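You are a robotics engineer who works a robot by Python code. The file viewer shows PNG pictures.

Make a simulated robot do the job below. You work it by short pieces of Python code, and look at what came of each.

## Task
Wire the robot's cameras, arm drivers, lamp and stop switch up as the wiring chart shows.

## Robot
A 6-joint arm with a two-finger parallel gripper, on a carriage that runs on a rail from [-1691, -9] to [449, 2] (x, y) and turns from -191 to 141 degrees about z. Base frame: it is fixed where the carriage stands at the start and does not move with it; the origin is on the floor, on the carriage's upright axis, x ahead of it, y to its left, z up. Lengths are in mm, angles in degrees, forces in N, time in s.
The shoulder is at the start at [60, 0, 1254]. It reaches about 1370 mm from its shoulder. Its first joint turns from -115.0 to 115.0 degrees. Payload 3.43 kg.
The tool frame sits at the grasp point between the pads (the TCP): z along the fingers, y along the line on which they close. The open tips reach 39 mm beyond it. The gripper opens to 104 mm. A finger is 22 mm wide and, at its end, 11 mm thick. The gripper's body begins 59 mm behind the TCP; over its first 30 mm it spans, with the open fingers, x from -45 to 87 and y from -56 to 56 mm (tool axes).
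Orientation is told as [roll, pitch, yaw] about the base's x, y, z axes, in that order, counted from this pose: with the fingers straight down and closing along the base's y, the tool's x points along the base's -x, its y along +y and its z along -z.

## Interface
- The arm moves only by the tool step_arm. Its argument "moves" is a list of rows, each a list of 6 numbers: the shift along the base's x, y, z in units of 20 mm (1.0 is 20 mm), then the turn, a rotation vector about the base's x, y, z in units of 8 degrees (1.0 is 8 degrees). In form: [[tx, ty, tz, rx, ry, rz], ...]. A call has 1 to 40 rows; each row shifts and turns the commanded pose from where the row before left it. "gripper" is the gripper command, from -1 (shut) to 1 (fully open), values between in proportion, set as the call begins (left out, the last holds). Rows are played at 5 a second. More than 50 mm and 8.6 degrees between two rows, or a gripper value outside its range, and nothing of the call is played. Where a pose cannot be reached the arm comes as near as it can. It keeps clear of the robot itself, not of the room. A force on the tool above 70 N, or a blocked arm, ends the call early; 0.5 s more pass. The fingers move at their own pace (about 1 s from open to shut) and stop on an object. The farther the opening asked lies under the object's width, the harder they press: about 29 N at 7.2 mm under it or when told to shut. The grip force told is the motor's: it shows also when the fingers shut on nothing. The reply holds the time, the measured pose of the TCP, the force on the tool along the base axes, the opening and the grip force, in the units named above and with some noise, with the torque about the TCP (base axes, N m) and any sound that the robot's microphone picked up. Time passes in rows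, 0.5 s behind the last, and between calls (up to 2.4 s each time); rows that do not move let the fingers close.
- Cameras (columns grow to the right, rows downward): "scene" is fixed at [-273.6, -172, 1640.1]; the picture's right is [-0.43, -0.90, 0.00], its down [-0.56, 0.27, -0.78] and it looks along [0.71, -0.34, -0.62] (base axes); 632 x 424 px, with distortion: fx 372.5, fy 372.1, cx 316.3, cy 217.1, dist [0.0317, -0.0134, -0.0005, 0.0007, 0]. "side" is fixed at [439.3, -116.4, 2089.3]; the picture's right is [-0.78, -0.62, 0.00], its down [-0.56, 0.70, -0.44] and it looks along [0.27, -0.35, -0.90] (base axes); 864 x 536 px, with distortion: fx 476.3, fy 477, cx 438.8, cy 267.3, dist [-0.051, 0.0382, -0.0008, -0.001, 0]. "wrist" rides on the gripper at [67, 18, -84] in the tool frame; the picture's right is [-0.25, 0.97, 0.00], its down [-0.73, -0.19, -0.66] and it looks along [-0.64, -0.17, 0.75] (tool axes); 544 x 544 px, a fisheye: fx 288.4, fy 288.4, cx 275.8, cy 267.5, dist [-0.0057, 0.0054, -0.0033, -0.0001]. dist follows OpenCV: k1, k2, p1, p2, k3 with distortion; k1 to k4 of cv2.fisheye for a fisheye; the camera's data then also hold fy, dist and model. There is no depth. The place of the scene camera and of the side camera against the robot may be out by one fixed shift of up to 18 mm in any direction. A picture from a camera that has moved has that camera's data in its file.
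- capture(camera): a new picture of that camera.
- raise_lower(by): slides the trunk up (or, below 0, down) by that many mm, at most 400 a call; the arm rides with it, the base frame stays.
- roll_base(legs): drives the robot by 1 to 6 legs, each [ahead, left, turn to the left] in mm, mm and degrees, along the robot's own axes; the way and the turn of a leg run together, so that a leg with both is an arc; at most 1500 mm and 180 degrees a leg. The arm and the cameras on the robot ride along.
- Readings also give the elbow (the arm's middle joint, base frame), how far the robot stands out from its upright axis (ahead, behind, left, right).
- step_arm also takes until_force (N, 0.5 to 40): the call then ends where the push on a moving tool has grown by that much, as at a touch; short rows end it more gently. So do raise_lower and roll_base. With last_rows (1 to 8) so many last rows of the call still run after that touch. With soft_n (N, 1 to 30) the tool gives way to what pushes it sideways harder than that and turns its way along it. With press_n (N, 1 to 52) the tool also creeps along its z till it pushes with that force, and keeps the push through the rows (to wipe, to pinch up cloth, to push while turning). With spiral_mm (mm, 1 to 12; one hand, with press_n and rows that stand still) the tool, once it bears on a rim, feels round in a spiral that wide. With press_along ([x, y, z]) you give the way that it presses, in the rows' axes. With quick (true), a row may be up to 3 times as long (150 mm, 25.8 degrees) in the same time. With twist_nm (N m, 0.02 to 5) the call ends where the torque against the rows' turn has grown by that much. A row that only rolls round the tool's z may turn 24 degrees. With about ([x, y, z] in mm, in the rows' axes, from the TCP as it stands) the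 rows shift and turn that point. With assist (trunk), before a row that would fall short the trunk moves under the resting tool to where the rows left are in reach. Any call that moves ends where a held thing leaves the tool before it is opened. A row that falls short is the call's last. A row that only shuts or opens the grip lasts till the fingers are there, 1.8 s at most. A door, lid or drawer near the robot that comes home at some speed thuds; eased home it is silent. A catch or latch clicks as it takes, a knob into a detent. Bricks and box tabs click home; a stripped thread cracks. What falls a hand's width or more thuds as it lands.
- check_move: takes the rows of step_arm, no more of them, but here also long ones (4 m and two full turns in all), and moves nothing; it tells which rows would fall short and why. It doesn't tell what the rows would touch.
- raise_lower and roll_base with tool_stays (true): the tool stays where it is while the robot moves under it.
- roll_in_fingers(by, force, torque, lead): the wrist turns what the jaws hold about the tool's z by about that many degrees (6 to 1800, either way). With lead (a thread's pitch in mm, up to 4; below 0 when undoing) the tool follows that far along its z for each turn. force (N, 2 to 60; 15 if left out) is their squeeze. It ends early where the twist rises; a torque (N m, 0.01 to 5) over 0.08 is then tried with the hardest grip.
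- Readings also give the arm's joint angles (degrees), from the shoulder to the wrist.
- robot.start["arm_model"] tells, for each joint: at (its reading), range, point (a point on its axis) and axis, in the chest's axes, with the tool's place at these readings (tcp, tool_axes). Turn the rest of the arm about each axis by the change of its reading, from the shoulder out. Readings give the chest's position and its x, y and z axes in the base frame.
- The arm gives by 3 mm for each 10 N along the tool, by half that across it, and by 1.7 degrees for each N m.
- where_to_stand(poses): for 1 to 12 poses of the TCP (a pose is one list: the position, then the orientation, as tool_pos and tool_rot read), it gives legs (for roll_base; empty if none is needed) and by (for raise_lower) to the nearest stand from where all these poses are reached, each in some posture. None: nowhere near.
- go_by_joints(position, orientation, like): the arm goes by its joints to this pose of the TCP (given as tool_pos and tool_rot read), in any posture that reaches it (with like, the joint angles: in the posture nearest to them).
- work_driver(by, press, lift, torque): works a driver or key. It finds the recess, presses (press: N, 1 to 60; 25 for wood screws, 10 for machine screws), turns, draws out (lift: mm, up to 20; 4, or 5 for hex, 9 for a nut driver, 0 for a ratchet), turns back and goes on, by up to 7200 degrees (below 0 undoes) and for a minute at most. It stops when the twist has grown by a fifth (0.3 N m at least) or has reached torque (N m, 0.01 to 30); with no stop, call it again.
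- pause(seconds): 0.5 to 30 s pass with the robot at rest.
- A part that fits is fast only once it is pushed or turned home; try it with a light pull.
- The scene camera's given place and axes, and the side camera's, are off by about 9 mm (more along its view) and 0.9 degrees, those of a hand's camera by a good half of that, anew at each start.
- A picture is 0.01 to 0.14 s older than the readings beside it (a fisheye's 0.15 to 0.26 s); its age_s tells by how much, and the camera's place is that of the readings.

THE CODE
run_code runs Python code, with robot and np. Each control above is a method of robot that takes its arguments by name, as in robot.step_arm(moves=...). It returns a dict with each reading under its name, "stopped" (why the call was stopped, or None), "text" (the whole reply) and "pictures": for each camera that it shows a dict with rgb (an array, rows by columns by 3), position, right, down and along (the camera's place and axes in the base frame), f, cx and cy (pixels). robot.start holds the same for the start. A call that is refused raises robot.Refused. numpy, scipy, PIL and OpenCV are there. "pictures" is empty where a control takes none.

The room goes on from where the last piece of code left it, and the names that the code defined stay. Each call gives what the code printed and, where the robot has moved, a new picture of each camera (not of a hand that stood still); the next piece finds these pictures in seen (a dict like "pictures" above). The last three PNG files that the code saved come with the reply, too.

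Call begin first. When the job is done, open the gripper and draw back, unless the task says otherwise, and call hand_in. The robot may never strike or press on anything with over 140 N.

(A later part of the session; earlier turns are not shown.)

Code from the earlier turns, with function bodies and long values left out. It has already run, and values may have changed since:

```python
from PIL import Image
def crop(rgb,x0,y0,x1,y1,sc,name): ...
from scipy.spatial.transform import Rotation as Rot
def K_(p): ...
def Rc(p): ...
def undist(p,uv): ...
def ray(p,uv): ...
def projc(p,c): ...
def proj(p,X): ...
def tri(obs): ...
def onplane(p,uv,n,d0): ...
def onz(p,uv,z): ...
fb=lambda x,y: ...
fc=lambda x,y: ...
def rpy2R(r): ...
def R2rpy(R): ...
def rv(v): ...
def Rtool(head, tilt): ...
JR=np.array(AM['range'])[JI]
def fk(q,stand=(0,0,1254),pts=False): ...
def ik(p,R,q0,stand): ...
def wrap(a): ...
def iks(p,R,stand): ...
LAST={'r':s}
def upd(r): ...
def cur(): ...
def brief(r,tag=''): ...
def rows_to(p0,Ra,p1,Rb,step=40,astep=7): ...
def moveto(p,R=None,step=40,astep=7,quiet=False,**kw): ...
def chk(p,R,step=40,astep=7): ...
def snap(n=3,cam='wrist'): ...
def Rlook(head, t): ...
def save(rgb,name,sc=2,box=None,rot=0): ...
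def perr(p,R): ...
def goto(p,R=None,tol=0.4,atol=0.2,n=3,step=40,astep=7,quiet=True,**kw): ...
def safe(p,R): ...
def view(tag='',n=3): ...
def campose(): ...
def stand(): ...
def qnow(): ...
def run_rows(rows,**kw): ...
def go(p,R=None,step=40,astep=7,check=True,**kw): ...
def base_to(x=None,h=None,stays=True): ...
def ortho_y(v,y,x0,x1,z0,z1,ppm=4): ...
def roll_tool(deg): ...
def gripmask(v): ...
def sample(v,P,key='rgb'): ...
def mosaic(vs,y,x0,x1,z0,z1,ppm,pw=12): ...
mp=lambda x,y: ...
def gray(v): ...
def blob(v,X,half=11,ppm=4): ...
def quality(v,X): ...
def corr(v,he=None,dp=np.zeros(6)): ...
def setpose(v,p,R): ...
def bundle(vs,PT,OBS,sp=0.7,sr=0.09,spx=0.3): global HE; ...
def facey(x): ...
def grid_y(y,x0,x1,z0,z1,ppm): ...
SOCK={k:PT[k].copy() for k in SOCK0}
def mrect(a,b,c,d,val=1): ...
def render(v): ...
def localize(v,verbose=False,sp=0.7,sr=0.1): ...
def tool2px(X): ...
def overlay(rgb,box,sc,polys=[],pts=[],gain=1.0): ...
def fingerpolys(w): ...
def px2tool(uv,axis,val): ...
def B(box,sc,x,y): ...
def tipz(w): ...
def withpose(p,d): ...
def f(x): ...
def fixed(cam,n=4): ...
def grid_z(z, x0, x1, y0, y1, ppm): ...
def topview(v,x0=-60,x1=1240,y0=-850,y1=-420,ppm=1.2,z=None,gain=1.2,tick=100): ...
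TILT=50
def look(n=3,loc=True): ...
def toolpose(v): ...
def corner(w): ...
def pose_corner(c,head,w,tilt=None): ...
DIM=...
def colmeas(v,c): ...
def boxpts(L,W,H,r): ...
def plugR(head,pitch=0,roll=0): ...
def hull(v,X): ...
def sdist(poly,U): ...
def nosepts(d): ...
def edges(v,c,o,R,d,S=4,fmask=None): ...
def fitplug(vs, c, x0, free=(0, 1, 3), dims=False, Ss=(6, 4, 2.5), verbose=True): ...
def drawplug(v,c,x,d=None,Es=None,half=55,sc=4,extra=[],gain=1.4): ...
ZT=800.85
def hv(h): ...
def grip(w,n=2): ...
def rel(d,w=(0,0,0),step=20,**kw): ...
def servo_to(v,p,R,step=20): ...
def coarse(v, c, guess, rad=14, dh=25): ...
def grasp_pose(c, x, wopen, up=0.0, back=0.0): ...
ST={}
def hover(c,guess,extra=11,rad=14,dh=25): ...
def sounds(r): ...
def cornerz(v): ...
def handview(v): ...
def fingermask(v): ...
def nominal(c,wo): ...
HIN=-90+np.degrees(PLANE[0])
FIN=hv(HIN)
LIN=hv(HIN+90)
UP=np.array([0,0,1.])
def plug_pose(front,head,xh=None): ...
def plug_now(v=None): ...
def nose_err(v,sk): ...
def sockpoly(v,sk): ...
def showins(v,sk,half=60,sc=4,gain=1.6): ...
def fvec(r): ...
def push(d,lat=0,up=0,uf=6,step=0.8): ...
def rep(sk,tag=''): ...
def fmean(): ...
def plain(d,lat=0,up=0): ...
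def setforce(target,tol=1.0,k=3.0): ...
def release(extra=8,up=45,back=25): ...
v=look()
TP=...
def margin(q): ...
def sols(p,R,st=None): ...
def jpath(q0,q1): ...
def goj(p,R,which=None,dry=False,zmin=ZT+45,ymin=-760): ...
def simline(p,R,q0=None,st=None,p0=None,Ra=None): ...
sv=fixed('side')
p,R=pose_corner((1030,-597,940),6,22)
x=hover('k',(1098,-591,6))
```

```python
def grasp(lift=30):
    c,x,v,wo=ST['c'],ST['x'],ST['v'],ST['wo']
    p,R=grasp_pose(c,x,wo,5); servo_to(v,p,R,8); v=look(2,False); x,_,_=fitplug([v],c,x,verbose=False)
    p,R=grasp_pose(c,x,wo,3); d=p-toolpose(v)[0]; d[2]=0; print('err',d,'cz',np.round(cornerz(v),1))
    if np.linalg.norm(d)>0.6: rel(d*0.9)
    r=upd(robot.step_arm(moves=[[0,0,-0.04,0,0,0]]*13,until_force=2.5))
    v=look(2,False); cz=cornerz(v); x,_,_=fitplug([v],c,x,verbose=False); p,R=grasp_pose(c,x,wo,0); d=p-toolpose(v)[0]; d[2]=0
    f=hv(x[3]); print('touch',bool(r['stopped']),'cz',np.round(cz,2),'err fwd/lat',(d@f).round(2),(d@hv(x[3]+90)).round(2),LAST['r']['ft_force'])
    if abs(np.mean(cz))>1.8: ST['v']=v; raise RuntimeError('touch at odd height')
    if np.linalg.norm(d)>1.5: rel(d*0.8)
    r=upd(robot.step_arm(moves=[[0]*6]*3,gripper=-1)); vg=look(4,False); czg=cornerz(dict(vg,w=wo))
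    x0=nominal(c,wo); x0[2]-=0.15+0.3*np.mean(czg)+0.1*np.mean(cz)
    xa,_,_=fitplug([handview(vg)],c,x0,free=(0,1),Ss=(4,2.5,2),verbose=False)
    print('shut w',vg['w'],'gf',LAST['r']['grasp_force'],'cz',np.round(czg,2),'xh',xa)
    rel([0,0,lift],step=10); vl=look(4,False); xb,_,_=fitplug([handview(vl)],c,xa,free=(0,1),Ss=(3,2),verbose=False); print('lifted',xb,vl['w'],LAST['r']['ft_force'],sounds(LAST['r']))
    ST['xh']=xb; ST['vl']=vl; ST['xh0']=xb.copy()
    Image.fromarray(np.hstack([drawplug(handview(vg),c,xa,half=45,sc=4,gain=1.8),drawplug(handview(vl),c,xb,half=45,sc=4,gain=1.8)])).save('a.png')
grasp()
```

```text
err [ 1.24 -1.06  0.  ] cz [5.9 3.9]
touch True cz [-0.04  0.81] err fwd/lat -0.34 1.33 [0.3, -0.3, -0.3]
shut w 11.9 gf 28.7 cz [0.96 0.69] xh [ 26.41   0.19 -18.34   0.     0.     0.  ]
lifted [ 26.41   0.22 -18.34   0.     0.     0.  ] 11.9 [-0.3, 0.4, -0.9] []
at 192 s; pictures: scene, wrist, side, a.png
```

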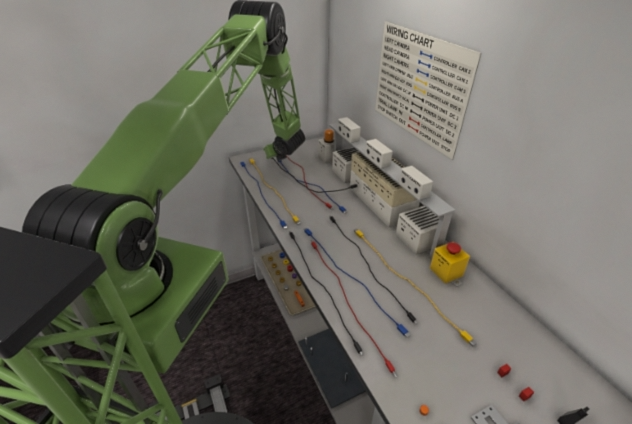

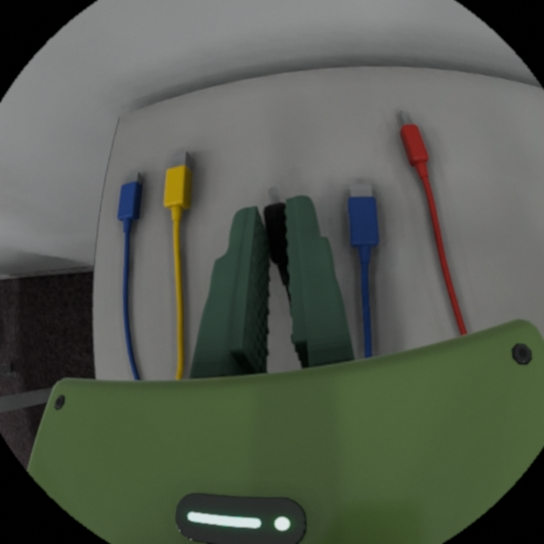

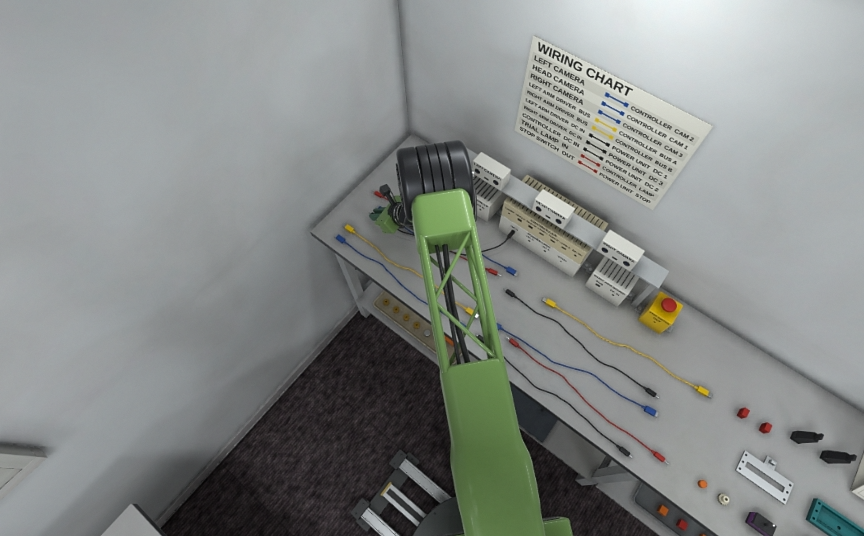

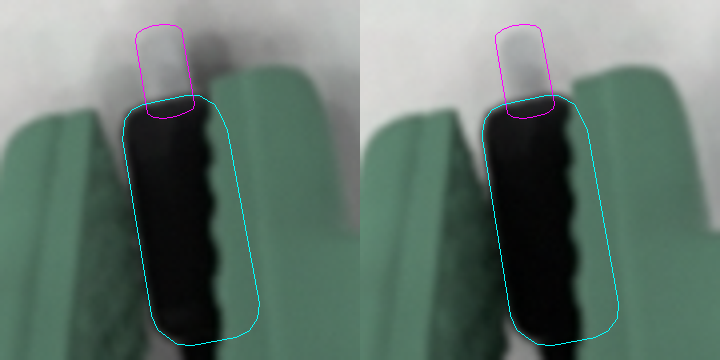

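```python
def carry(front,head,step=25,astep=5,**kw):
    p,R=plug_pose(front,head); return go(p,R,step=step,astep=astep,**kw)
def refit(v):
    xb,_,_=fitplug([handview(v)],ST['c'],ST['xh'],free=(0,1),Ss=(3,2),verbose=False); print('in hand',xb[:2]-ST['xh0'][:2],'w',v['w']); return xb
def align(sk,far=40):
    NL=DIM[ST['c']]['NL']; carry(SOCK[sk]-FIN*(NL+far)+[0,0,4],HIN)
    v=look(); refit(v); print(far,v['nloc'],*nose_err(v,sk))
    for gap in (14,7,4):
        if v['nloc']<8: ST['v']=v; raise RuntimeError('not localised')
        p,R=plug_pose(SOCK[sk]-FIN*(NL+gap),HIN); p0,Ra=toolpose(v); d=p-p0; w=np.degrees(Rot.from_matrix(R@Ra.T).as_rotvec())
        if np.linalg.norm(w)<0.3: w*=0
        rel(d,w,step=8); v=look(); print(gap,v['nloc'],*nose_err(v,sk),fvec(LAST['r']))
    ST['v']=v; Image.fromarray(showins(v,sk,sc=5,half=50)).save('a.png')
carry((1020,-605,920),0); brief(LAST['r'])
p,R=plug_pose((900,-690,925),HIN); goj(p,R)
align('LD_DC')
```

```text
t 193.6 pos [994.1, -600.4, 939.1] rot [0.0, 49.8, 180.0] F [-0.2, -0.1, 0.2] w 11.9 gf 28.3 q [0, 65, 0, 100, -56, -40, -163] 
goj [   0.   65.  100.  -56.  -40. -163.] -> [  -9.   64.  102. -113.   43.  -17.] min z 838.0 min y -721.0 max x 1050.0
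Traceback (most recent call last):
  File "code35", line 16, in <module>
    p,R=plug_pose((900,-690,925),HIN); goj(p,R)
                                       ~~~^^^^^
  File "code32", line 16, in goj
    if X[...,2].min()<zmin or X[...,1].min()<ymin or X[...,0].max()>1195: raise RuntimeError('path unsafe')
                                                                          ^^^^^^^^^^^^^^^^^^^^^^^^^^^^^^^^^
RuntimeError: path unsafe
at 194 s; pictures: scene, wrist, side
```

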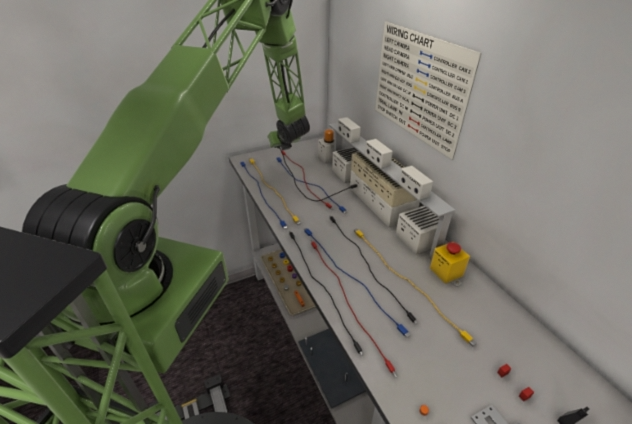

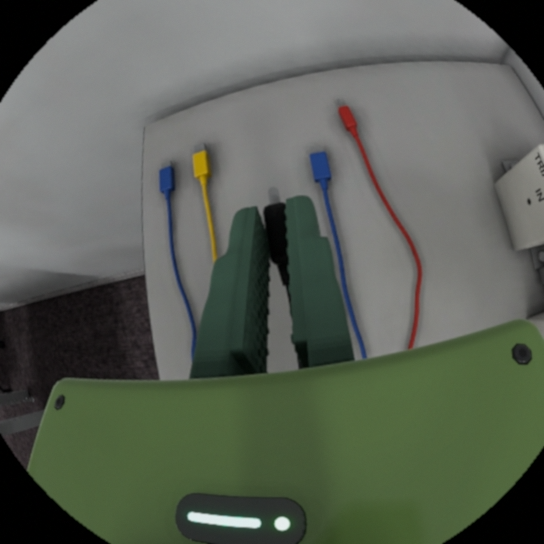

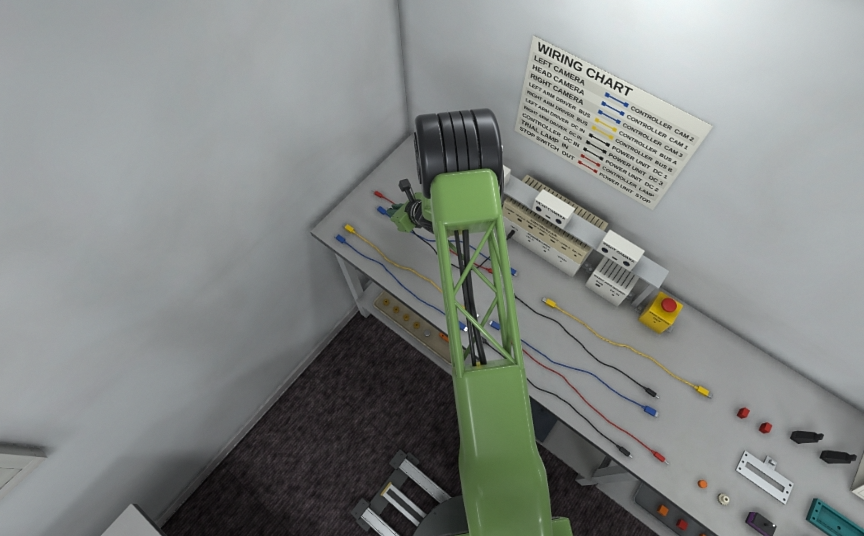

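```python
carry((1015,-615,955),-4); brief(LAST['r'])
p,R=plug_pose((910,-700,955),-80); goj(p,R)
align('LD_DC')
```

```text
t 194.7 pos [989.1, -616.1, 973.2] rot [0.0, 49.8, 175.9] F [-0.1, -0.8, -0.8] w 11.9 gf 29.2 q [0, 62, 0, 101, -53, -38, -162] 
goj [   0.   62.  101.  -53.  -38. -162.] -> [  -7.   61.  104. -126.   40.  -15.] min z 872.0 min y -730.0 max x 1046.0
Traceback (most recent call last):
  File "code36", line 3, in <module>
    p,R=plug_pose((910,-700,955),-80); goj(p,R)
                                       ~~~^^^^^
  File "code32", line 18, in goj
    r=upd(robot.go_by_joints(position=[float(a) for a in p],orientation=[float(a) for a in R2rpy(R)],like=like)); brief(r); print(sounds(r))
          ~~~~~~~~~~~~~~~~~~^^^^^^^^^^^^^^^^^^^^^^^^^^^^^^^^^^^^^^^^^^^^^^^^^^^^^^^^^^^^^^^^^^^^^^^^^^^^^^^^^^^
Refused: it found no way there; nothing moved
at 195 s; pictures: scene, wrist, side
```

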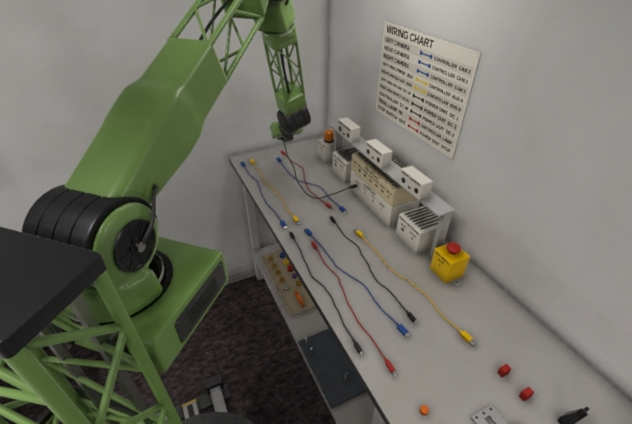

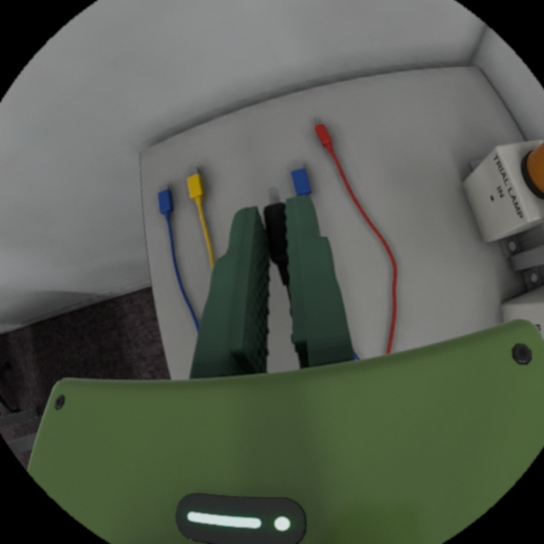

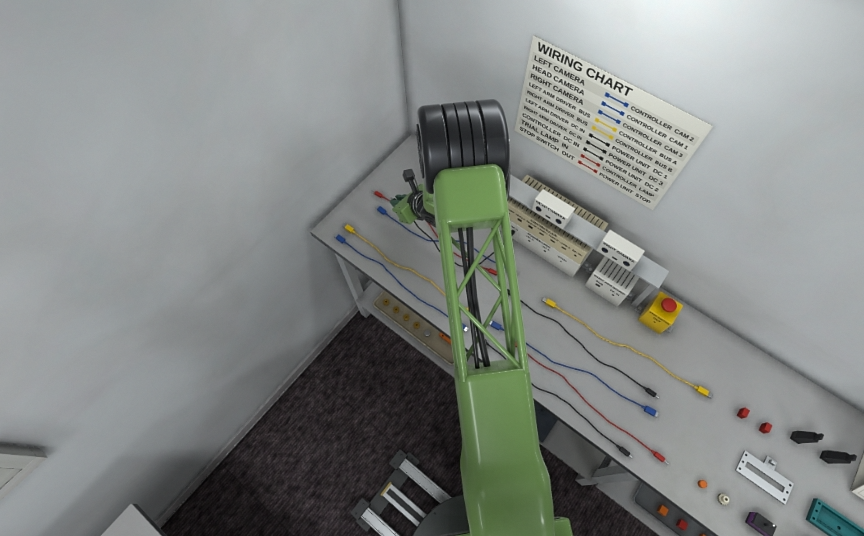

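```python
def ikpos(p,q,st):
    q=np.array(q,float)
    for it in range(30):
        pp,RR,P,A=fk(q,st,True); e=p-pp
        if np.linalg.norm(e)<0.02: break
        J=np.cross(A[:3],pp-P[:3]).T; q[:3]+=np.degrees(np.linalg.solve(J,e))
    return q
def follow(poses,**kw):
    p0,Ra=cur(); rows=[]
    for p,R in poses: rows+=rows_to(p0,Ra,p,R,40,8); p0,Ra=p,R
    for j in range(0,1):
        t=robot.check_move(moves=[list(map(float,x)) for x in rows[:40]])['text']
        if 'every row' not in t: raise RuntimeError(t)
    return run_rows(rows+[[0]*6],**kw)
def flip(p,R,pick=None,dry=False,zmin=ZT+40,ymin=-765):
    # TCP on a straight line, wrist joints blended; the straight wrist is crossed by joints
    st=stand(); q0=qnow(); ss=sols(p,R); p0,Ra=cur(); p=np.array(p,float)
    q1=min(ss,key=lambda q:np.abs(q-q0)[3:].max()+(300 if margin(q)<4 else 0)) if pick is None else pick(ss)
    def at(t):
        q=ikpos(p0+(p-p0)*t,q0+(q1-q0)*t,st); return q
    Q=np.array([at(t) for t in np.linspace(0,1,21)]); X=np.array([TP@fk(q,st)[1].T+fk(q,st)[0] for q in Q])
    print('flip',np.round(q0),'->',np.round(q1),'j1',Q[:,0].min().round(),Q[:,0].max().round(),'min z',X[...,2].min().round(),'min y',X[...,1].min().round(),'max x',X[...,0].max().round())
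    if dry: return
    if X[...,2].min()<zmin or X[...,1].min()<ymin or X[...,0].max()>1195 or np.abs(Q[:,0]).max()>21: raise RuntimeError('path unsafe')
    def seg(a,b):
        n=int(max(1,np.ceil(abs(b-a)*max(np.abs(q1-q0)[3:].max()/8,np.linalg.norm(p-p0)/30))))
        return [fk(at(t),st) for t in np.linspace(a,b,n+1)[1:]]
    if q0[4]*q1[4]>0: follow(seg(0,1)[:-1]+[(p,R)])
    else:
        sg=np.sign(q0[4]); ta=max(0,(q0[4]-sg*12)/(q0[4]-q1[4])); tb=min(1,(q0[4]+sg*12)/(q0[4]-q1[4]))
        if ta>0: follow(seg(0,ta))
        qb=at(tb); pb,Rb=fk(qb,st)
        r=upd(robot.go_by_joints(position=[float(a) for a in pb],orientation=[float(a) for a in R2rpy(Rb)],like=[float(a) for a in np.insert(qb,2,0)]))
        if r['stopped'] or np.abs(qnow()-qb).max()>20: raise RuntimeError(r['text'])
        follow(seg(tb,1)[:-1]+[(p,R)])
    brief(LAST['r'])
p,R=plug_pose((900,-690,920),-85); flip(p,R)
align('LD_DC')
```

```text
flip [   0.   62.  101.  -53.  -38. -162.] -> [  -8.   64.  103. -121.   43.  -14.] j1 -8.0 0.0 min z 914.0 min y -720.0 max x 1046.0
Traceback (most recent call last):
  File "code37", line 38, in <module>
    p,R=plug_pose((900,-690,920),-85); flip(p,R)
                                       ~~~~^^^^^
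  File "code37", line 34, in flip
    r=upd(robot.go_by_joints(position=[float(a) for a in pb],orientation=[float(a) for a in R2rpy(Rb)],like=[float(a) for a in np.insert(qb,2,0)]))
          ~~~~~~~~~~~~~~~~~~^^^^^^^^^^^^^^^^^^^^^^^^^^^^^^^^^^^^^^^^^^^^^^^^^^^^^^^^^^^^^^^^^^^^^^^^^^^^^^^^^^^^^^^^^^^^^^^^^^^^^^^^^^^^^^^^^^^^^^
Refused: it found no way there; nothing moved
at 197 s; pictures: scene, wrist, side
```

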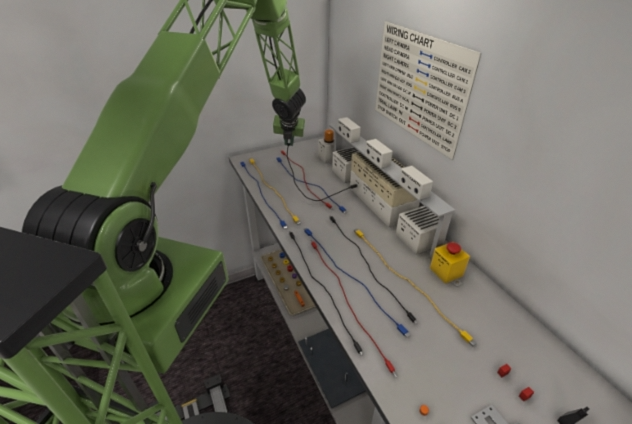

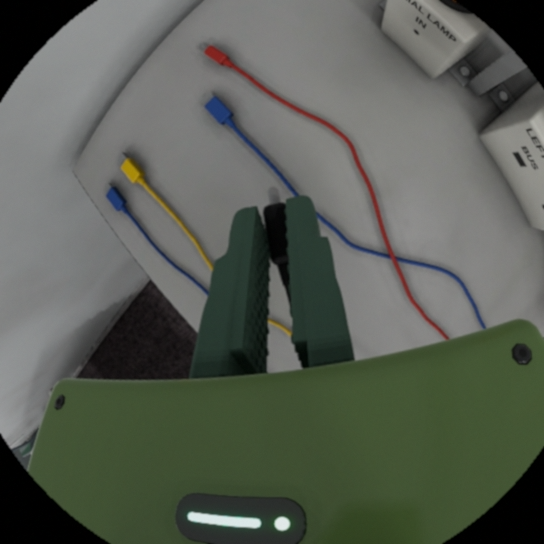

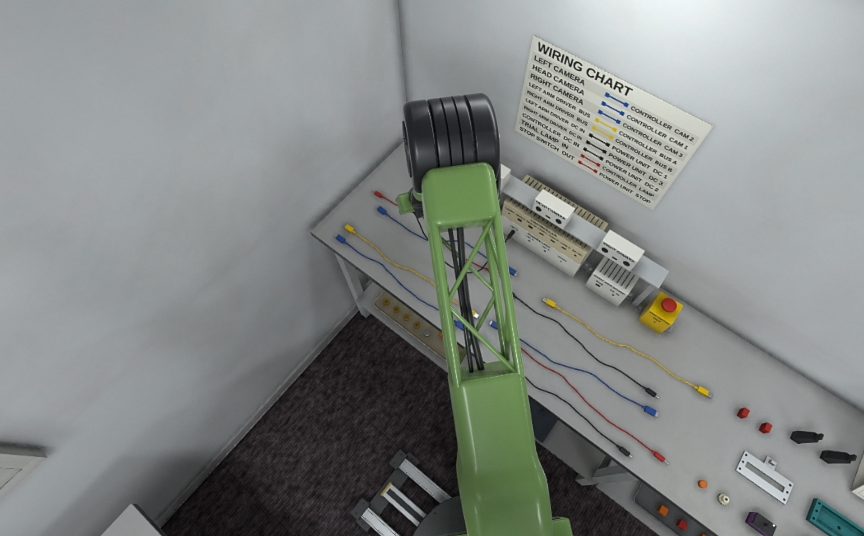

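```python
brief(LAST['r'])
def flip(p,R,pick=None,dry=False,zmin=ZT+40,ymin=-765,test=False):
    st=stand(); q0=qnow(); ss=sols(p,R); p0,Ra=cur(); p=np.array(p,float)
    q0=ik(p0,Ra,q0,st)
    q1=min(ss,key=lambda q:np.abs(q-q0)[3:].max()+(300 if margin(q)<4 else 0)) if pick is None else pick(ss)
    def at(t): return ikpos(p0+(p-p0)*t,q0+(q1-q0)*t,st)
    Q=np.array([at(t) for t in np.linspace(0,1,21)]); X=np.array([TP@fk(q,st)[1].T+fk(q,st)[0] for q in Q])
    print('flip',np.round(q0),'->',np.round(q1),'j1',Q[:,0].min().round(),Q[:,0].max().round(),'min z',X[...,2].min().round(),'min y',X[...,1].min().round(),'max x',X[...,0].max().round())
    if dry: return
    if X[...,2].min()<zmin or X[...,1].min()<ymin or X[...,0].max()>1195 or np.abs(Q[:,0]).max()>21: raise RuntimeError('path unsafe')
    n=int(max(1,np.ceil(max(np.abs(q1-q0)[3:].max()/8,np.linalg.norm(p-p0)/30))))
    ts=np.linspace(0,1,n+1)[1:]
    if q0[4]*q1[4]<0:
        t0=q0[4]/(q0[4]-q1[4]); dt=3.5/abs(q0[4]-q1[4]); ts=np.sort(np.r_[ts[np.abs(ts-t0)>1.5*dt],t0-dt,t0+dt]); ts=ts[(ts>0)&(ts<=1)]
    poses=[fk(at(t),st) for t in ts]
    if test:
        rows=[];a,b=p0,Ra
        for pp,RR in poses: rows+=rows_to(a,b,pp,RR,45,8.5); a,b=pp,RR
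        print(len(rows),robot.check_move(moves=[list(map(float,x)) for x in rows[:40]])['text']); return
    follow(poses); brief(LAST['r'])
p,R=plug_pose((900,-690,920),-85); flip(p,R,test=True)
```

```text
t 196.6 pos [957.7, -631.5, 962.0] rot [-7.1, 27.0, 147.5] F [0.2, 0.3, 0.4] w 11.9 gf 28.9 q [-2, 60, 0, 98, -73, -12, -116] 
flip [  -2.   60.   98.  -72.  -12. -117.] -> [  -8.   64.  103. -121.   43.  -14.] j1 -8.0 -2.0 min z 914.0 min y -720.0 max x 1004.0
13 every row is in reach
at 197 s; pictures: scene, wrist, side
```

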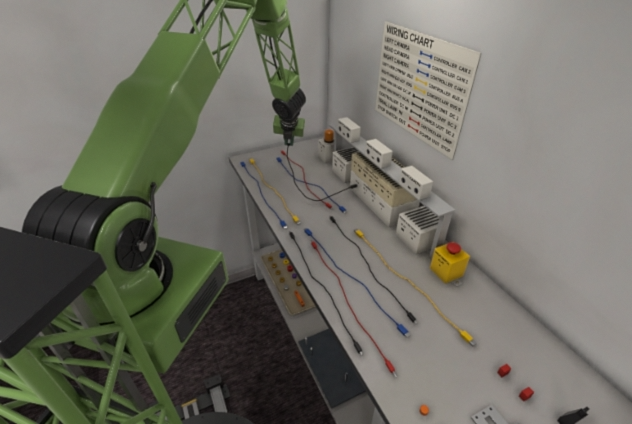

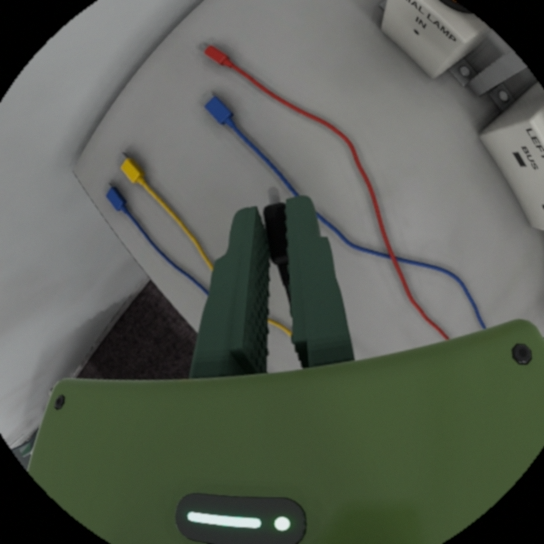

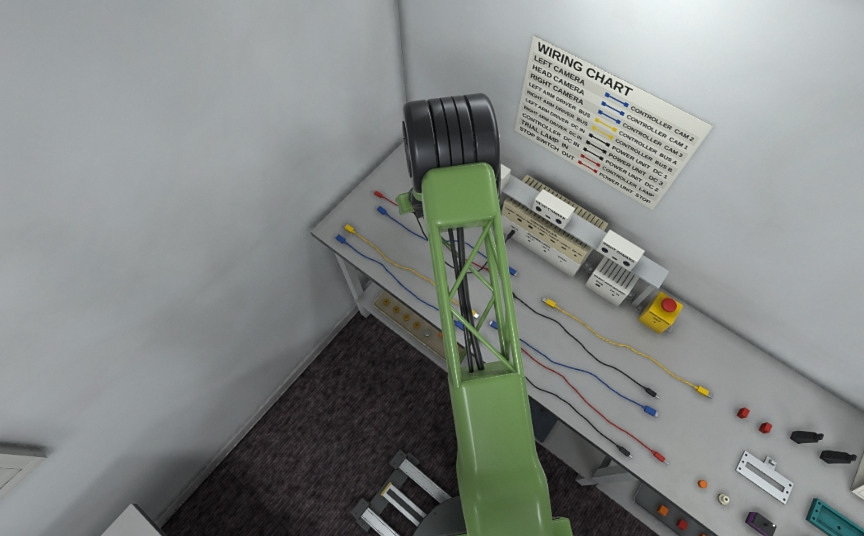

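```python
p,R=plug_pose((900,-690,920),-85); flip(p,R)
align('LD_DC')
```

```text
flip [  -2.   60.   98.  -72.  -12. -117.] -> [  -8.   64.  103. -121.   43.  -14.] j1 -8.0 -2.0 min z 914.0 min y -720.0 max x 1004.0
 t 199.8 pos [898.5, -662.0, 937.7] rot [-0.2, 50.0, 95.0] F [0.0, -0.3, -0.9] w 11.9 gf 29.0 q [-8, 64, 0, 103, -121, 42, -14] 
in hand [-0.08  0.09] w 11.9
40 43 [-38.76  -2.18   5.5 ] [-0.    0.12  0.14]
14 47 [-12.71   1.96  -1.1 ] [-0.02  0.15  0.13] [ 0.6 -0.2  0. ]
7 47 [-6.8   0.25 -1.24] [-0.02  0.16  0.13] [-0.4 -0.4 -1.1]
4 42 [-3.64 -0.18  0.71] [-0.04  0.04  0.13] [-0.6  0.1 -0.2]
at 206 s; pictures: scene, wrist, side, a.png
```

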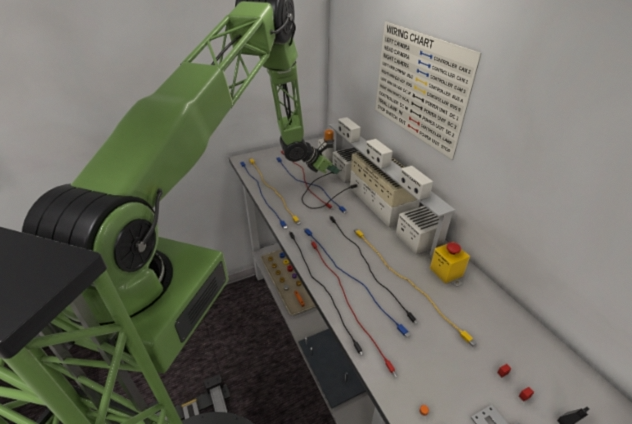

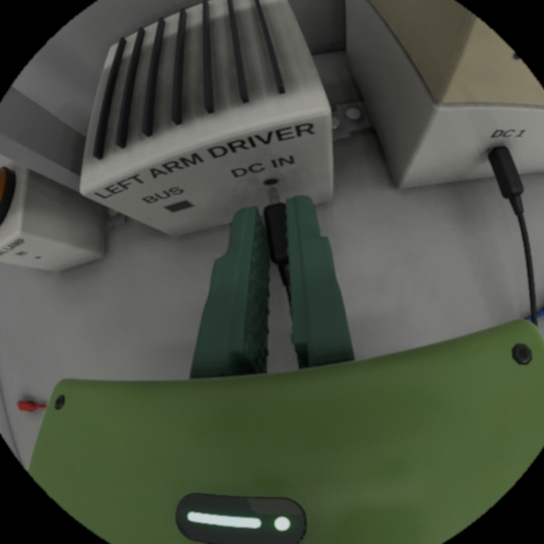

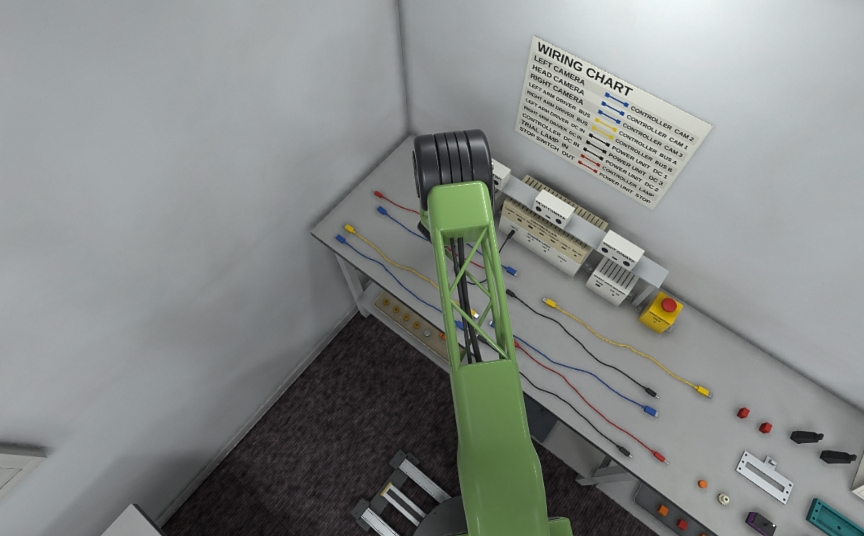

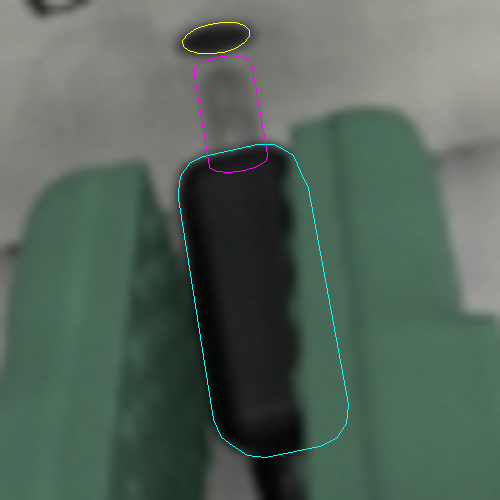

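```python
DONE={}
def rep(sk,tag='',n=2):
    r0=LAST['r']; v=look(n); e,w=nose_err(v,sk); sd=sounds(r0)+sounds(LAST['r']); ST['v']=v; ST['f']=fvec(LAST['r']); ST.setdefault('heard',[]).extend(sd)
    print(tag,'e',e,'F',np.round(ST['f'],1),'n',v['nloc'],'stop' if r0['stopped'] else '',*sd); return e
def enter(sk):
    ST['heard']=[]; e,_=nose_err(ST['v'],sk)
    for i in range(6):
        lat=np.hypot(e[1],e[2])
        if e[0]>-2.2 and lat<0.65: break
        d=float(np.clip(-1.2-e[0],0,2)) if lat>0.5 else -1.2-e[0]
        push(d,-0.6*e[1],-0.6*e[2],uf=4); e=rep(sk,'near')
        if e[0]>0.8: break
    push(max(0.5,3-e[0]),-0.3*e[1],-0.3*e[2],uf=6); e=rep(sk,'enter'); return e
def seat(sk,fmax=24):
    NL=DIM[ST['c']]['NL']; last=None
    for i in range(14):
        f=ST['f']; snapped=any('snap' in h or 'click' in h for h in ST['heard'])
        if snapped and f[0]<-11: break
        if f[0]<-fmax: break
        push(2 if (f[0]<-7 or snapped) else 3,float(np.clip(f[1]/6,-.6,.6)) if abs(f[1])>2 else 0,float(np.clip(f[2]/6,-.6,.6)) if abs(f[2])>2 else 0,uf=10); e=rep(sk,'seat')
    print('body gap',round(NL-e[0],2),ST['heard']); return NL-e[0],snapped
def finish(sk,extra=8):
    c=ST['c']; setforce(0,1.5); f=setforce(2.5,1.0); e=rep(sk,'pull'); f=setforce(-1.0,1.2)
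    release(extra); v=look()
    x,_,_=fitplug([v],c,np.r_[SOCK[sk],HIN,0,0],free=(0,1,3),verbose=False); g=-(x[:3]-SOCK[sk])@FIN
    print(sk,'left with gap',g.round(2),'lat',((x[:3]-SOCK[sk])@LIN).round(2),'head',(x[3]-HIN).round(1)); DONE[sk]=(c,round(float(g),2))
    Image.fromarray(drawplug(v,c,x,sc=4,half=50)).save('a.png')
def plugin(sk,extra=8):
    e=enter(sk)
    if e[0]<1.0: Image.fromarray(showins(ST['v'],sk,sc=5,half=50)).save('a.png'); raise RuntimeError('did not enter')
    gap,sn=seat(sk)
    if not sn or gap>1.6: Image.fromarray(showins(ST['v'],sk,sc=5,half=50)).save('a.png'); raise RuntimeError('not home')
    finish(sk,extra)
DONE['DC1']=('k',0.36)
plugin('LD_DC')
```

```text
near e [-2.21  0.24  0.61] F [0.1 0.2 0.8] n 40 
near e [-1.23 -0.21 -0.43] F [0.9 0.1 0.2] n 38 
enter e [-0.41  0.09  0.45] F [-0.3 -0.9  2.4] n 39 stop
Traceback (most recent call last):
  File "code40", line 36, in <module>
    plugin('LD_DC')
    ~~~~~~^^^^^^^^^
  File "code40", line 31, in plugin
    if e[0]<1.0: Image.fromarray(showins(ST['v'],sk,sc=5,half=50)).save('a.png'); raise RuntimeError('did not enter')
                                                                                  ^^^^^^^^^^^^^^^^^^^^^^^^^^^^^^^^^^^
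RuntimeError: did not enter
at 210 s; pictures: scene, wrist, side, a.png
```

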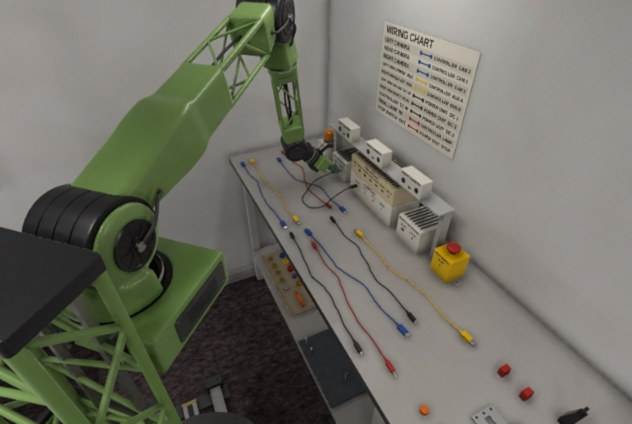

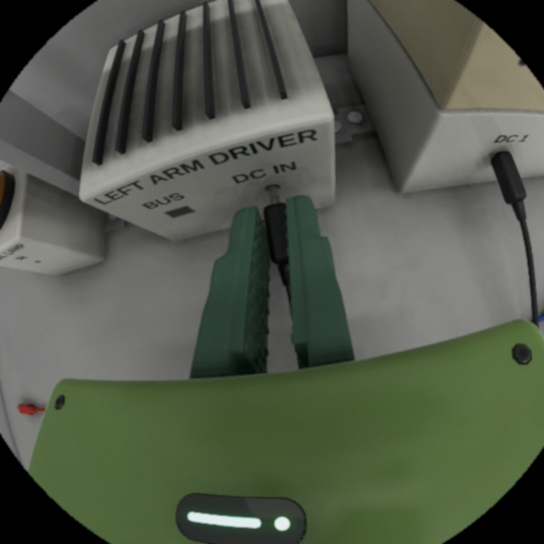

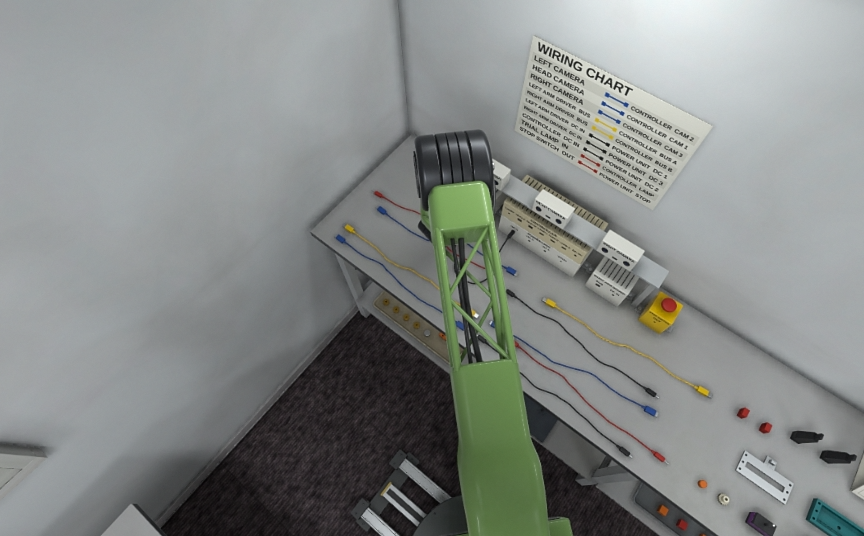

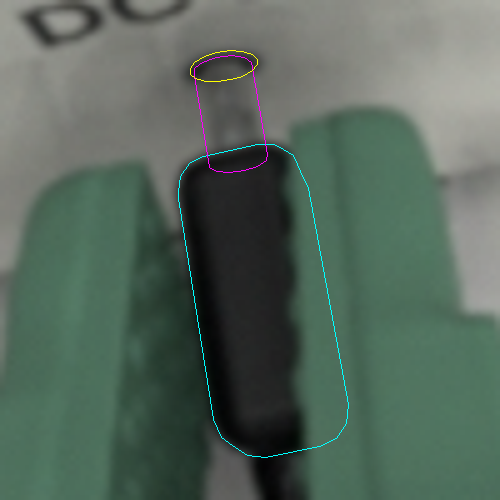

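```python
def enter2(sk,e):
    for i in range(4):
        if e[0]>1.0: break
        f=ST['f']; c=np.where(np.abs(f[1:])>1.0,np.clip(f[1:]/4,-.7,.7),0)
        if f[0]<-7: break
        push(2,c[0],c[1],uf=7,step=0.5); e=rep(sk,'enter2')
    return e
def plugin(sk,extra=8,skip=False):
    e=nose_err(ST['v'],sk)[0] if skip else enter(sk)
    e=enter2(sk,e)
    if e[0]<1.0: Image.fromarray(showins(ST['v'],sk,sc=5,half=50)).save('a.png'); raise RuntimeError('did not enter')
    gap,sn=seat(sk)
    if not sn or gap>1.6: Image.fromarray(showins(ST['v'],sk,sc=5,half=50)).save('a.png'); raise RuntimeError('not home')
    finish(sk,extra)
plugin('LD_DC',skip=True)
```

```text
enter2 e [1.43 0.11 0.6 ] F [-2.2 -1.3 -1.6] n 37 
seat e [2.92 0.04 0.58] F [-4.3  0.5 -0.2] n 38 
seat e [4.22 0.06 0.58] F [-8.  -0.8 -0.1] n 40 
seat e [6.64 0.05 0.55] F [-9.2  0.6 -0.9] n 35 
seat e [8.96 0.07 0.48] F [-9.3 -1.5 -1. ] n 28  heard: snap
seat e [9.04 0.08 0.52] F [-14.   -2.3  -2.5] n 26 
body gap 0.46 ['heard: snap']
pull e [9.08 0.07 0.57] F [ 1.2 -1.5 -2.7] n 24 
open 19.9 [-0.7  0.6 -0.1] []
[ 0.2 -0.1 -0.9] []
LD_DC left with gap 0.16 lat 0.2 head 0.7
at 234 s; pictures: scene, wrist, side, a.png
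```

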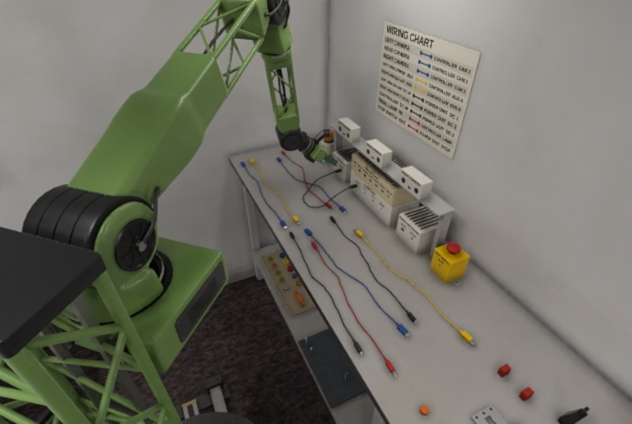

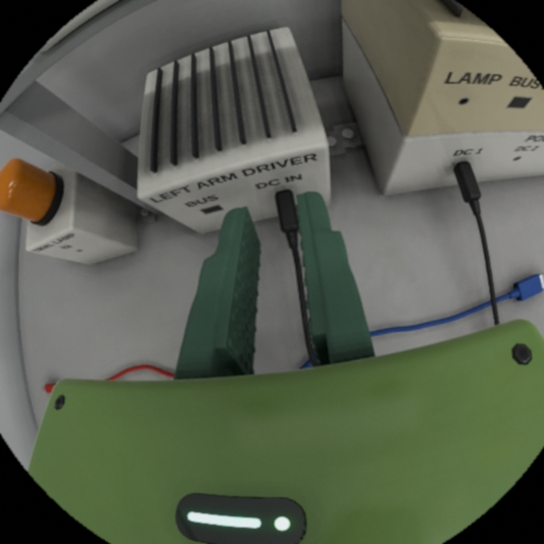

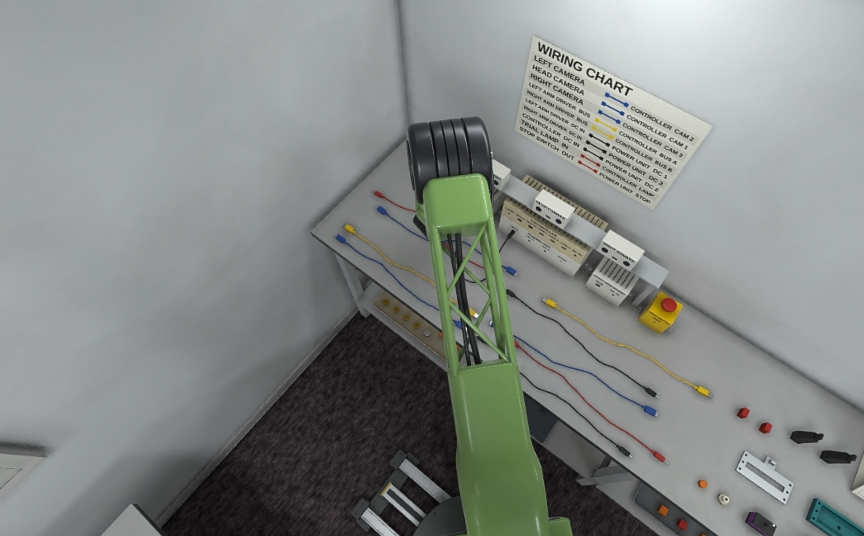

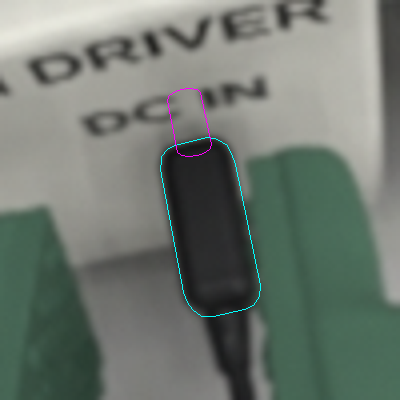

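```python
import inspect
_nom=nominal
def nominal(c,wo):
    x=_nom(c,wo); x[2]-=0.28; return x
go([820,-620,1000],Rtool(-90,TILT))
r=base_to(x=-100,h=-49,stays=False); brief(r); print(stand())
v=look(); print(v['nloc'],v.get('dp'))
sv=fixed('side'); Image.fromarray(topview(sv)).save('b.png')
for nm,(p,R) in {'pick y':pose_corner((502,-697,802),3,22),'pick k':pose_corner((596,-490,802),0,22),'RD_BUS':plug_pose(SOCK['RD_BUS'],HIN),'DC2':plug_pose(SOCK['DC2'],HIN),'SW':plug_pose(SOCK['SW_OUT'],HIN),'out':pose_corner((55,-735,802),180,22)}.items():
    print(nm,[np.round(q) for q in sols(p,R)])
```

```text
t 238.6 pos [464.0, -678.5, 1003.8] rot [0.3, 49.8, 84.8] F [-0.4, -1.0, 0.3] w 19.9 gf 0.1 q [-8, 57, 0, 115, -120, 46, -9] 
(-96.6, np.float64(-49.05877278023264), 1254.3)
56 [ 0.44  0.31  1.27 -0.01 -0.01 -0.01]
pick y [array([ 11.,  73., 102., 113.,  48.,   7.])]
pick k [array([ -6.,  72., 116., 141.,  56.,  -6.])]
RD_BUS [array([   1.,   69.,  106., -137.,   46.,   -5.])]
DC2 [array([ -11.,   74.,   80., -105.,   38.,  -33.]), array([-11.,  74.,  80.,  75., -38., 147.])]
SW [array([  13.,   68.,  118., -155.,   56.,    4.])]
out [array([ 18.,  72., 104., -65.,  51.,  -4.])]
at 239 s; pictures: scene, wrist, side, b.png
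```

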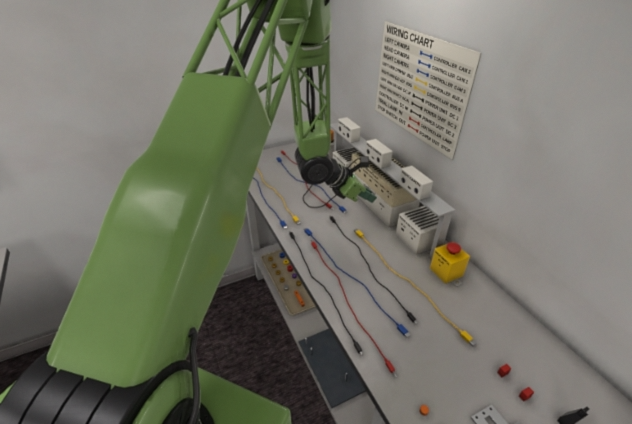

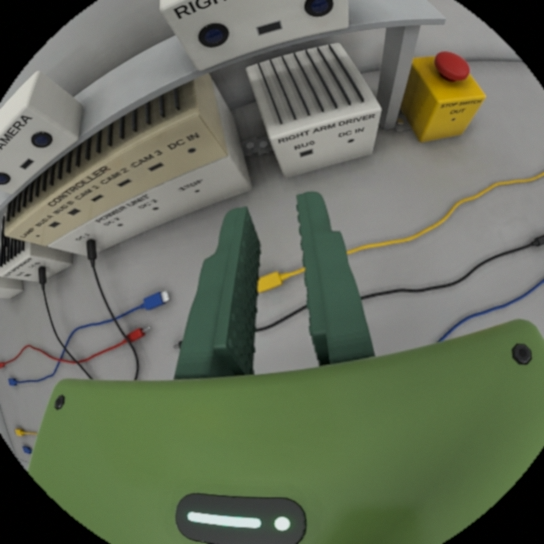

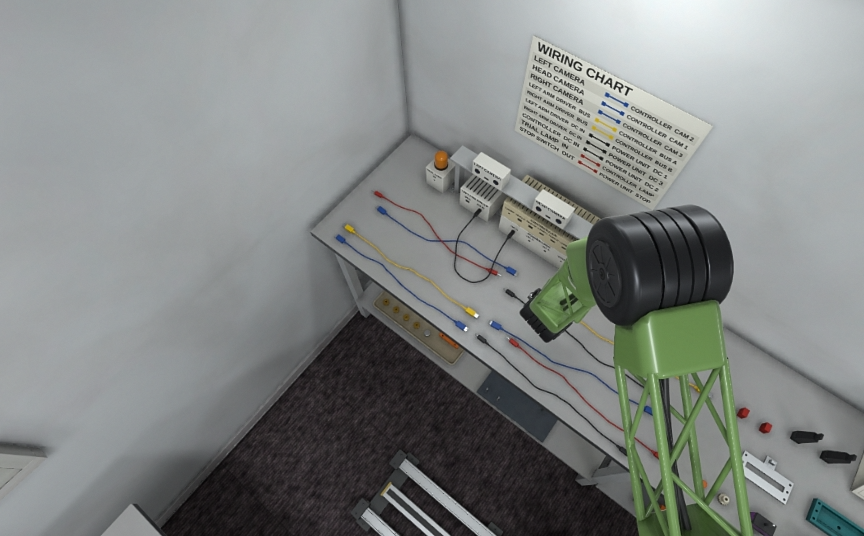

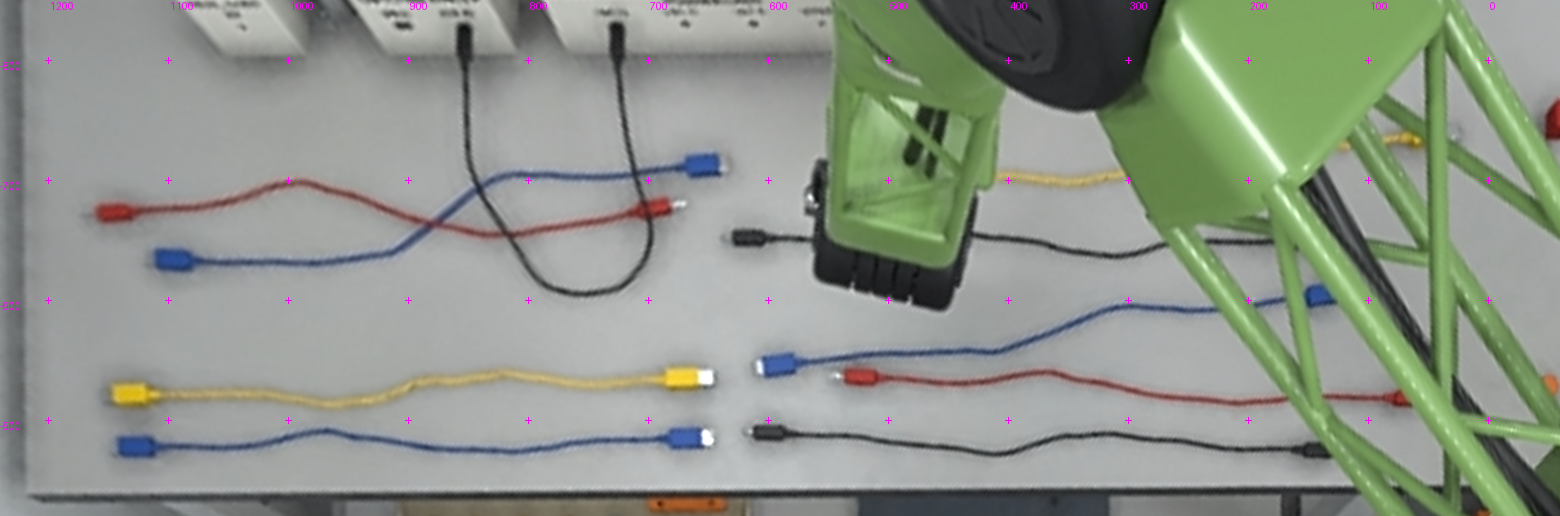

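```python
go([520,-620,1010],Rtool(-90,TILT))
r=base_to(x=-220,h=-44,stays=False); brief(r); print(stand())
for nm,(p,R) in {'pick y':pose_corner((502,-697,802),3,22),'pick k':pose_corner((596,-490,802),0,22),'RD_BUS':plug_pose(SOCK['RD_BUS'],HIN),'DC2':plug_pose(SOCK['DC2'],HIN),'SW':plug_pose(SOCK['SW_OUT'],HIN),'out':pose_corner((55,-735,802),180,22)}.items():
    print(nm,[np.round(q) for q in sols(p,R)])
```

```text
t 242.2 pos [449.7, -564.6, 1010.2] rot [0.3, 50.0, 95.3] F [-0.9, -0.4, -0.2] w 19.9 gf 0.0 q [-14, 56, 0, 116, -119, 46, -9] 
(-219.7, np.float64(-44.01140149757398), 1254.4)
pick y [array([  9.,  74.,  92., 112.,  43.,  17.]), array([   9.,   74.,   92.,  -68.,  -43., -163.])]
pick k [array([ -7.,  72., 104., 141.,  47.,   3.])]
RD_BUS [array([  -0.,   71.,   94., -122.,   40.,  -17.]), array([ -0.,  71.,  94.,  58., -40., 163.])]
DC2 [array([-10.,  80.,  61., -84.,  39., -55.]), array([-10.,  80.,  61.,  96., -39., 125.])]
SW [array([  10.,   69.,  110., -143.,   49.,   -1.])]
out [array([ 16.,  73.,  96., -53.,  56., -11.]), array([ 16.,  73.,  96., 127., -56., 169.])]
at 242 s; pictures: scene, wrist, side
```

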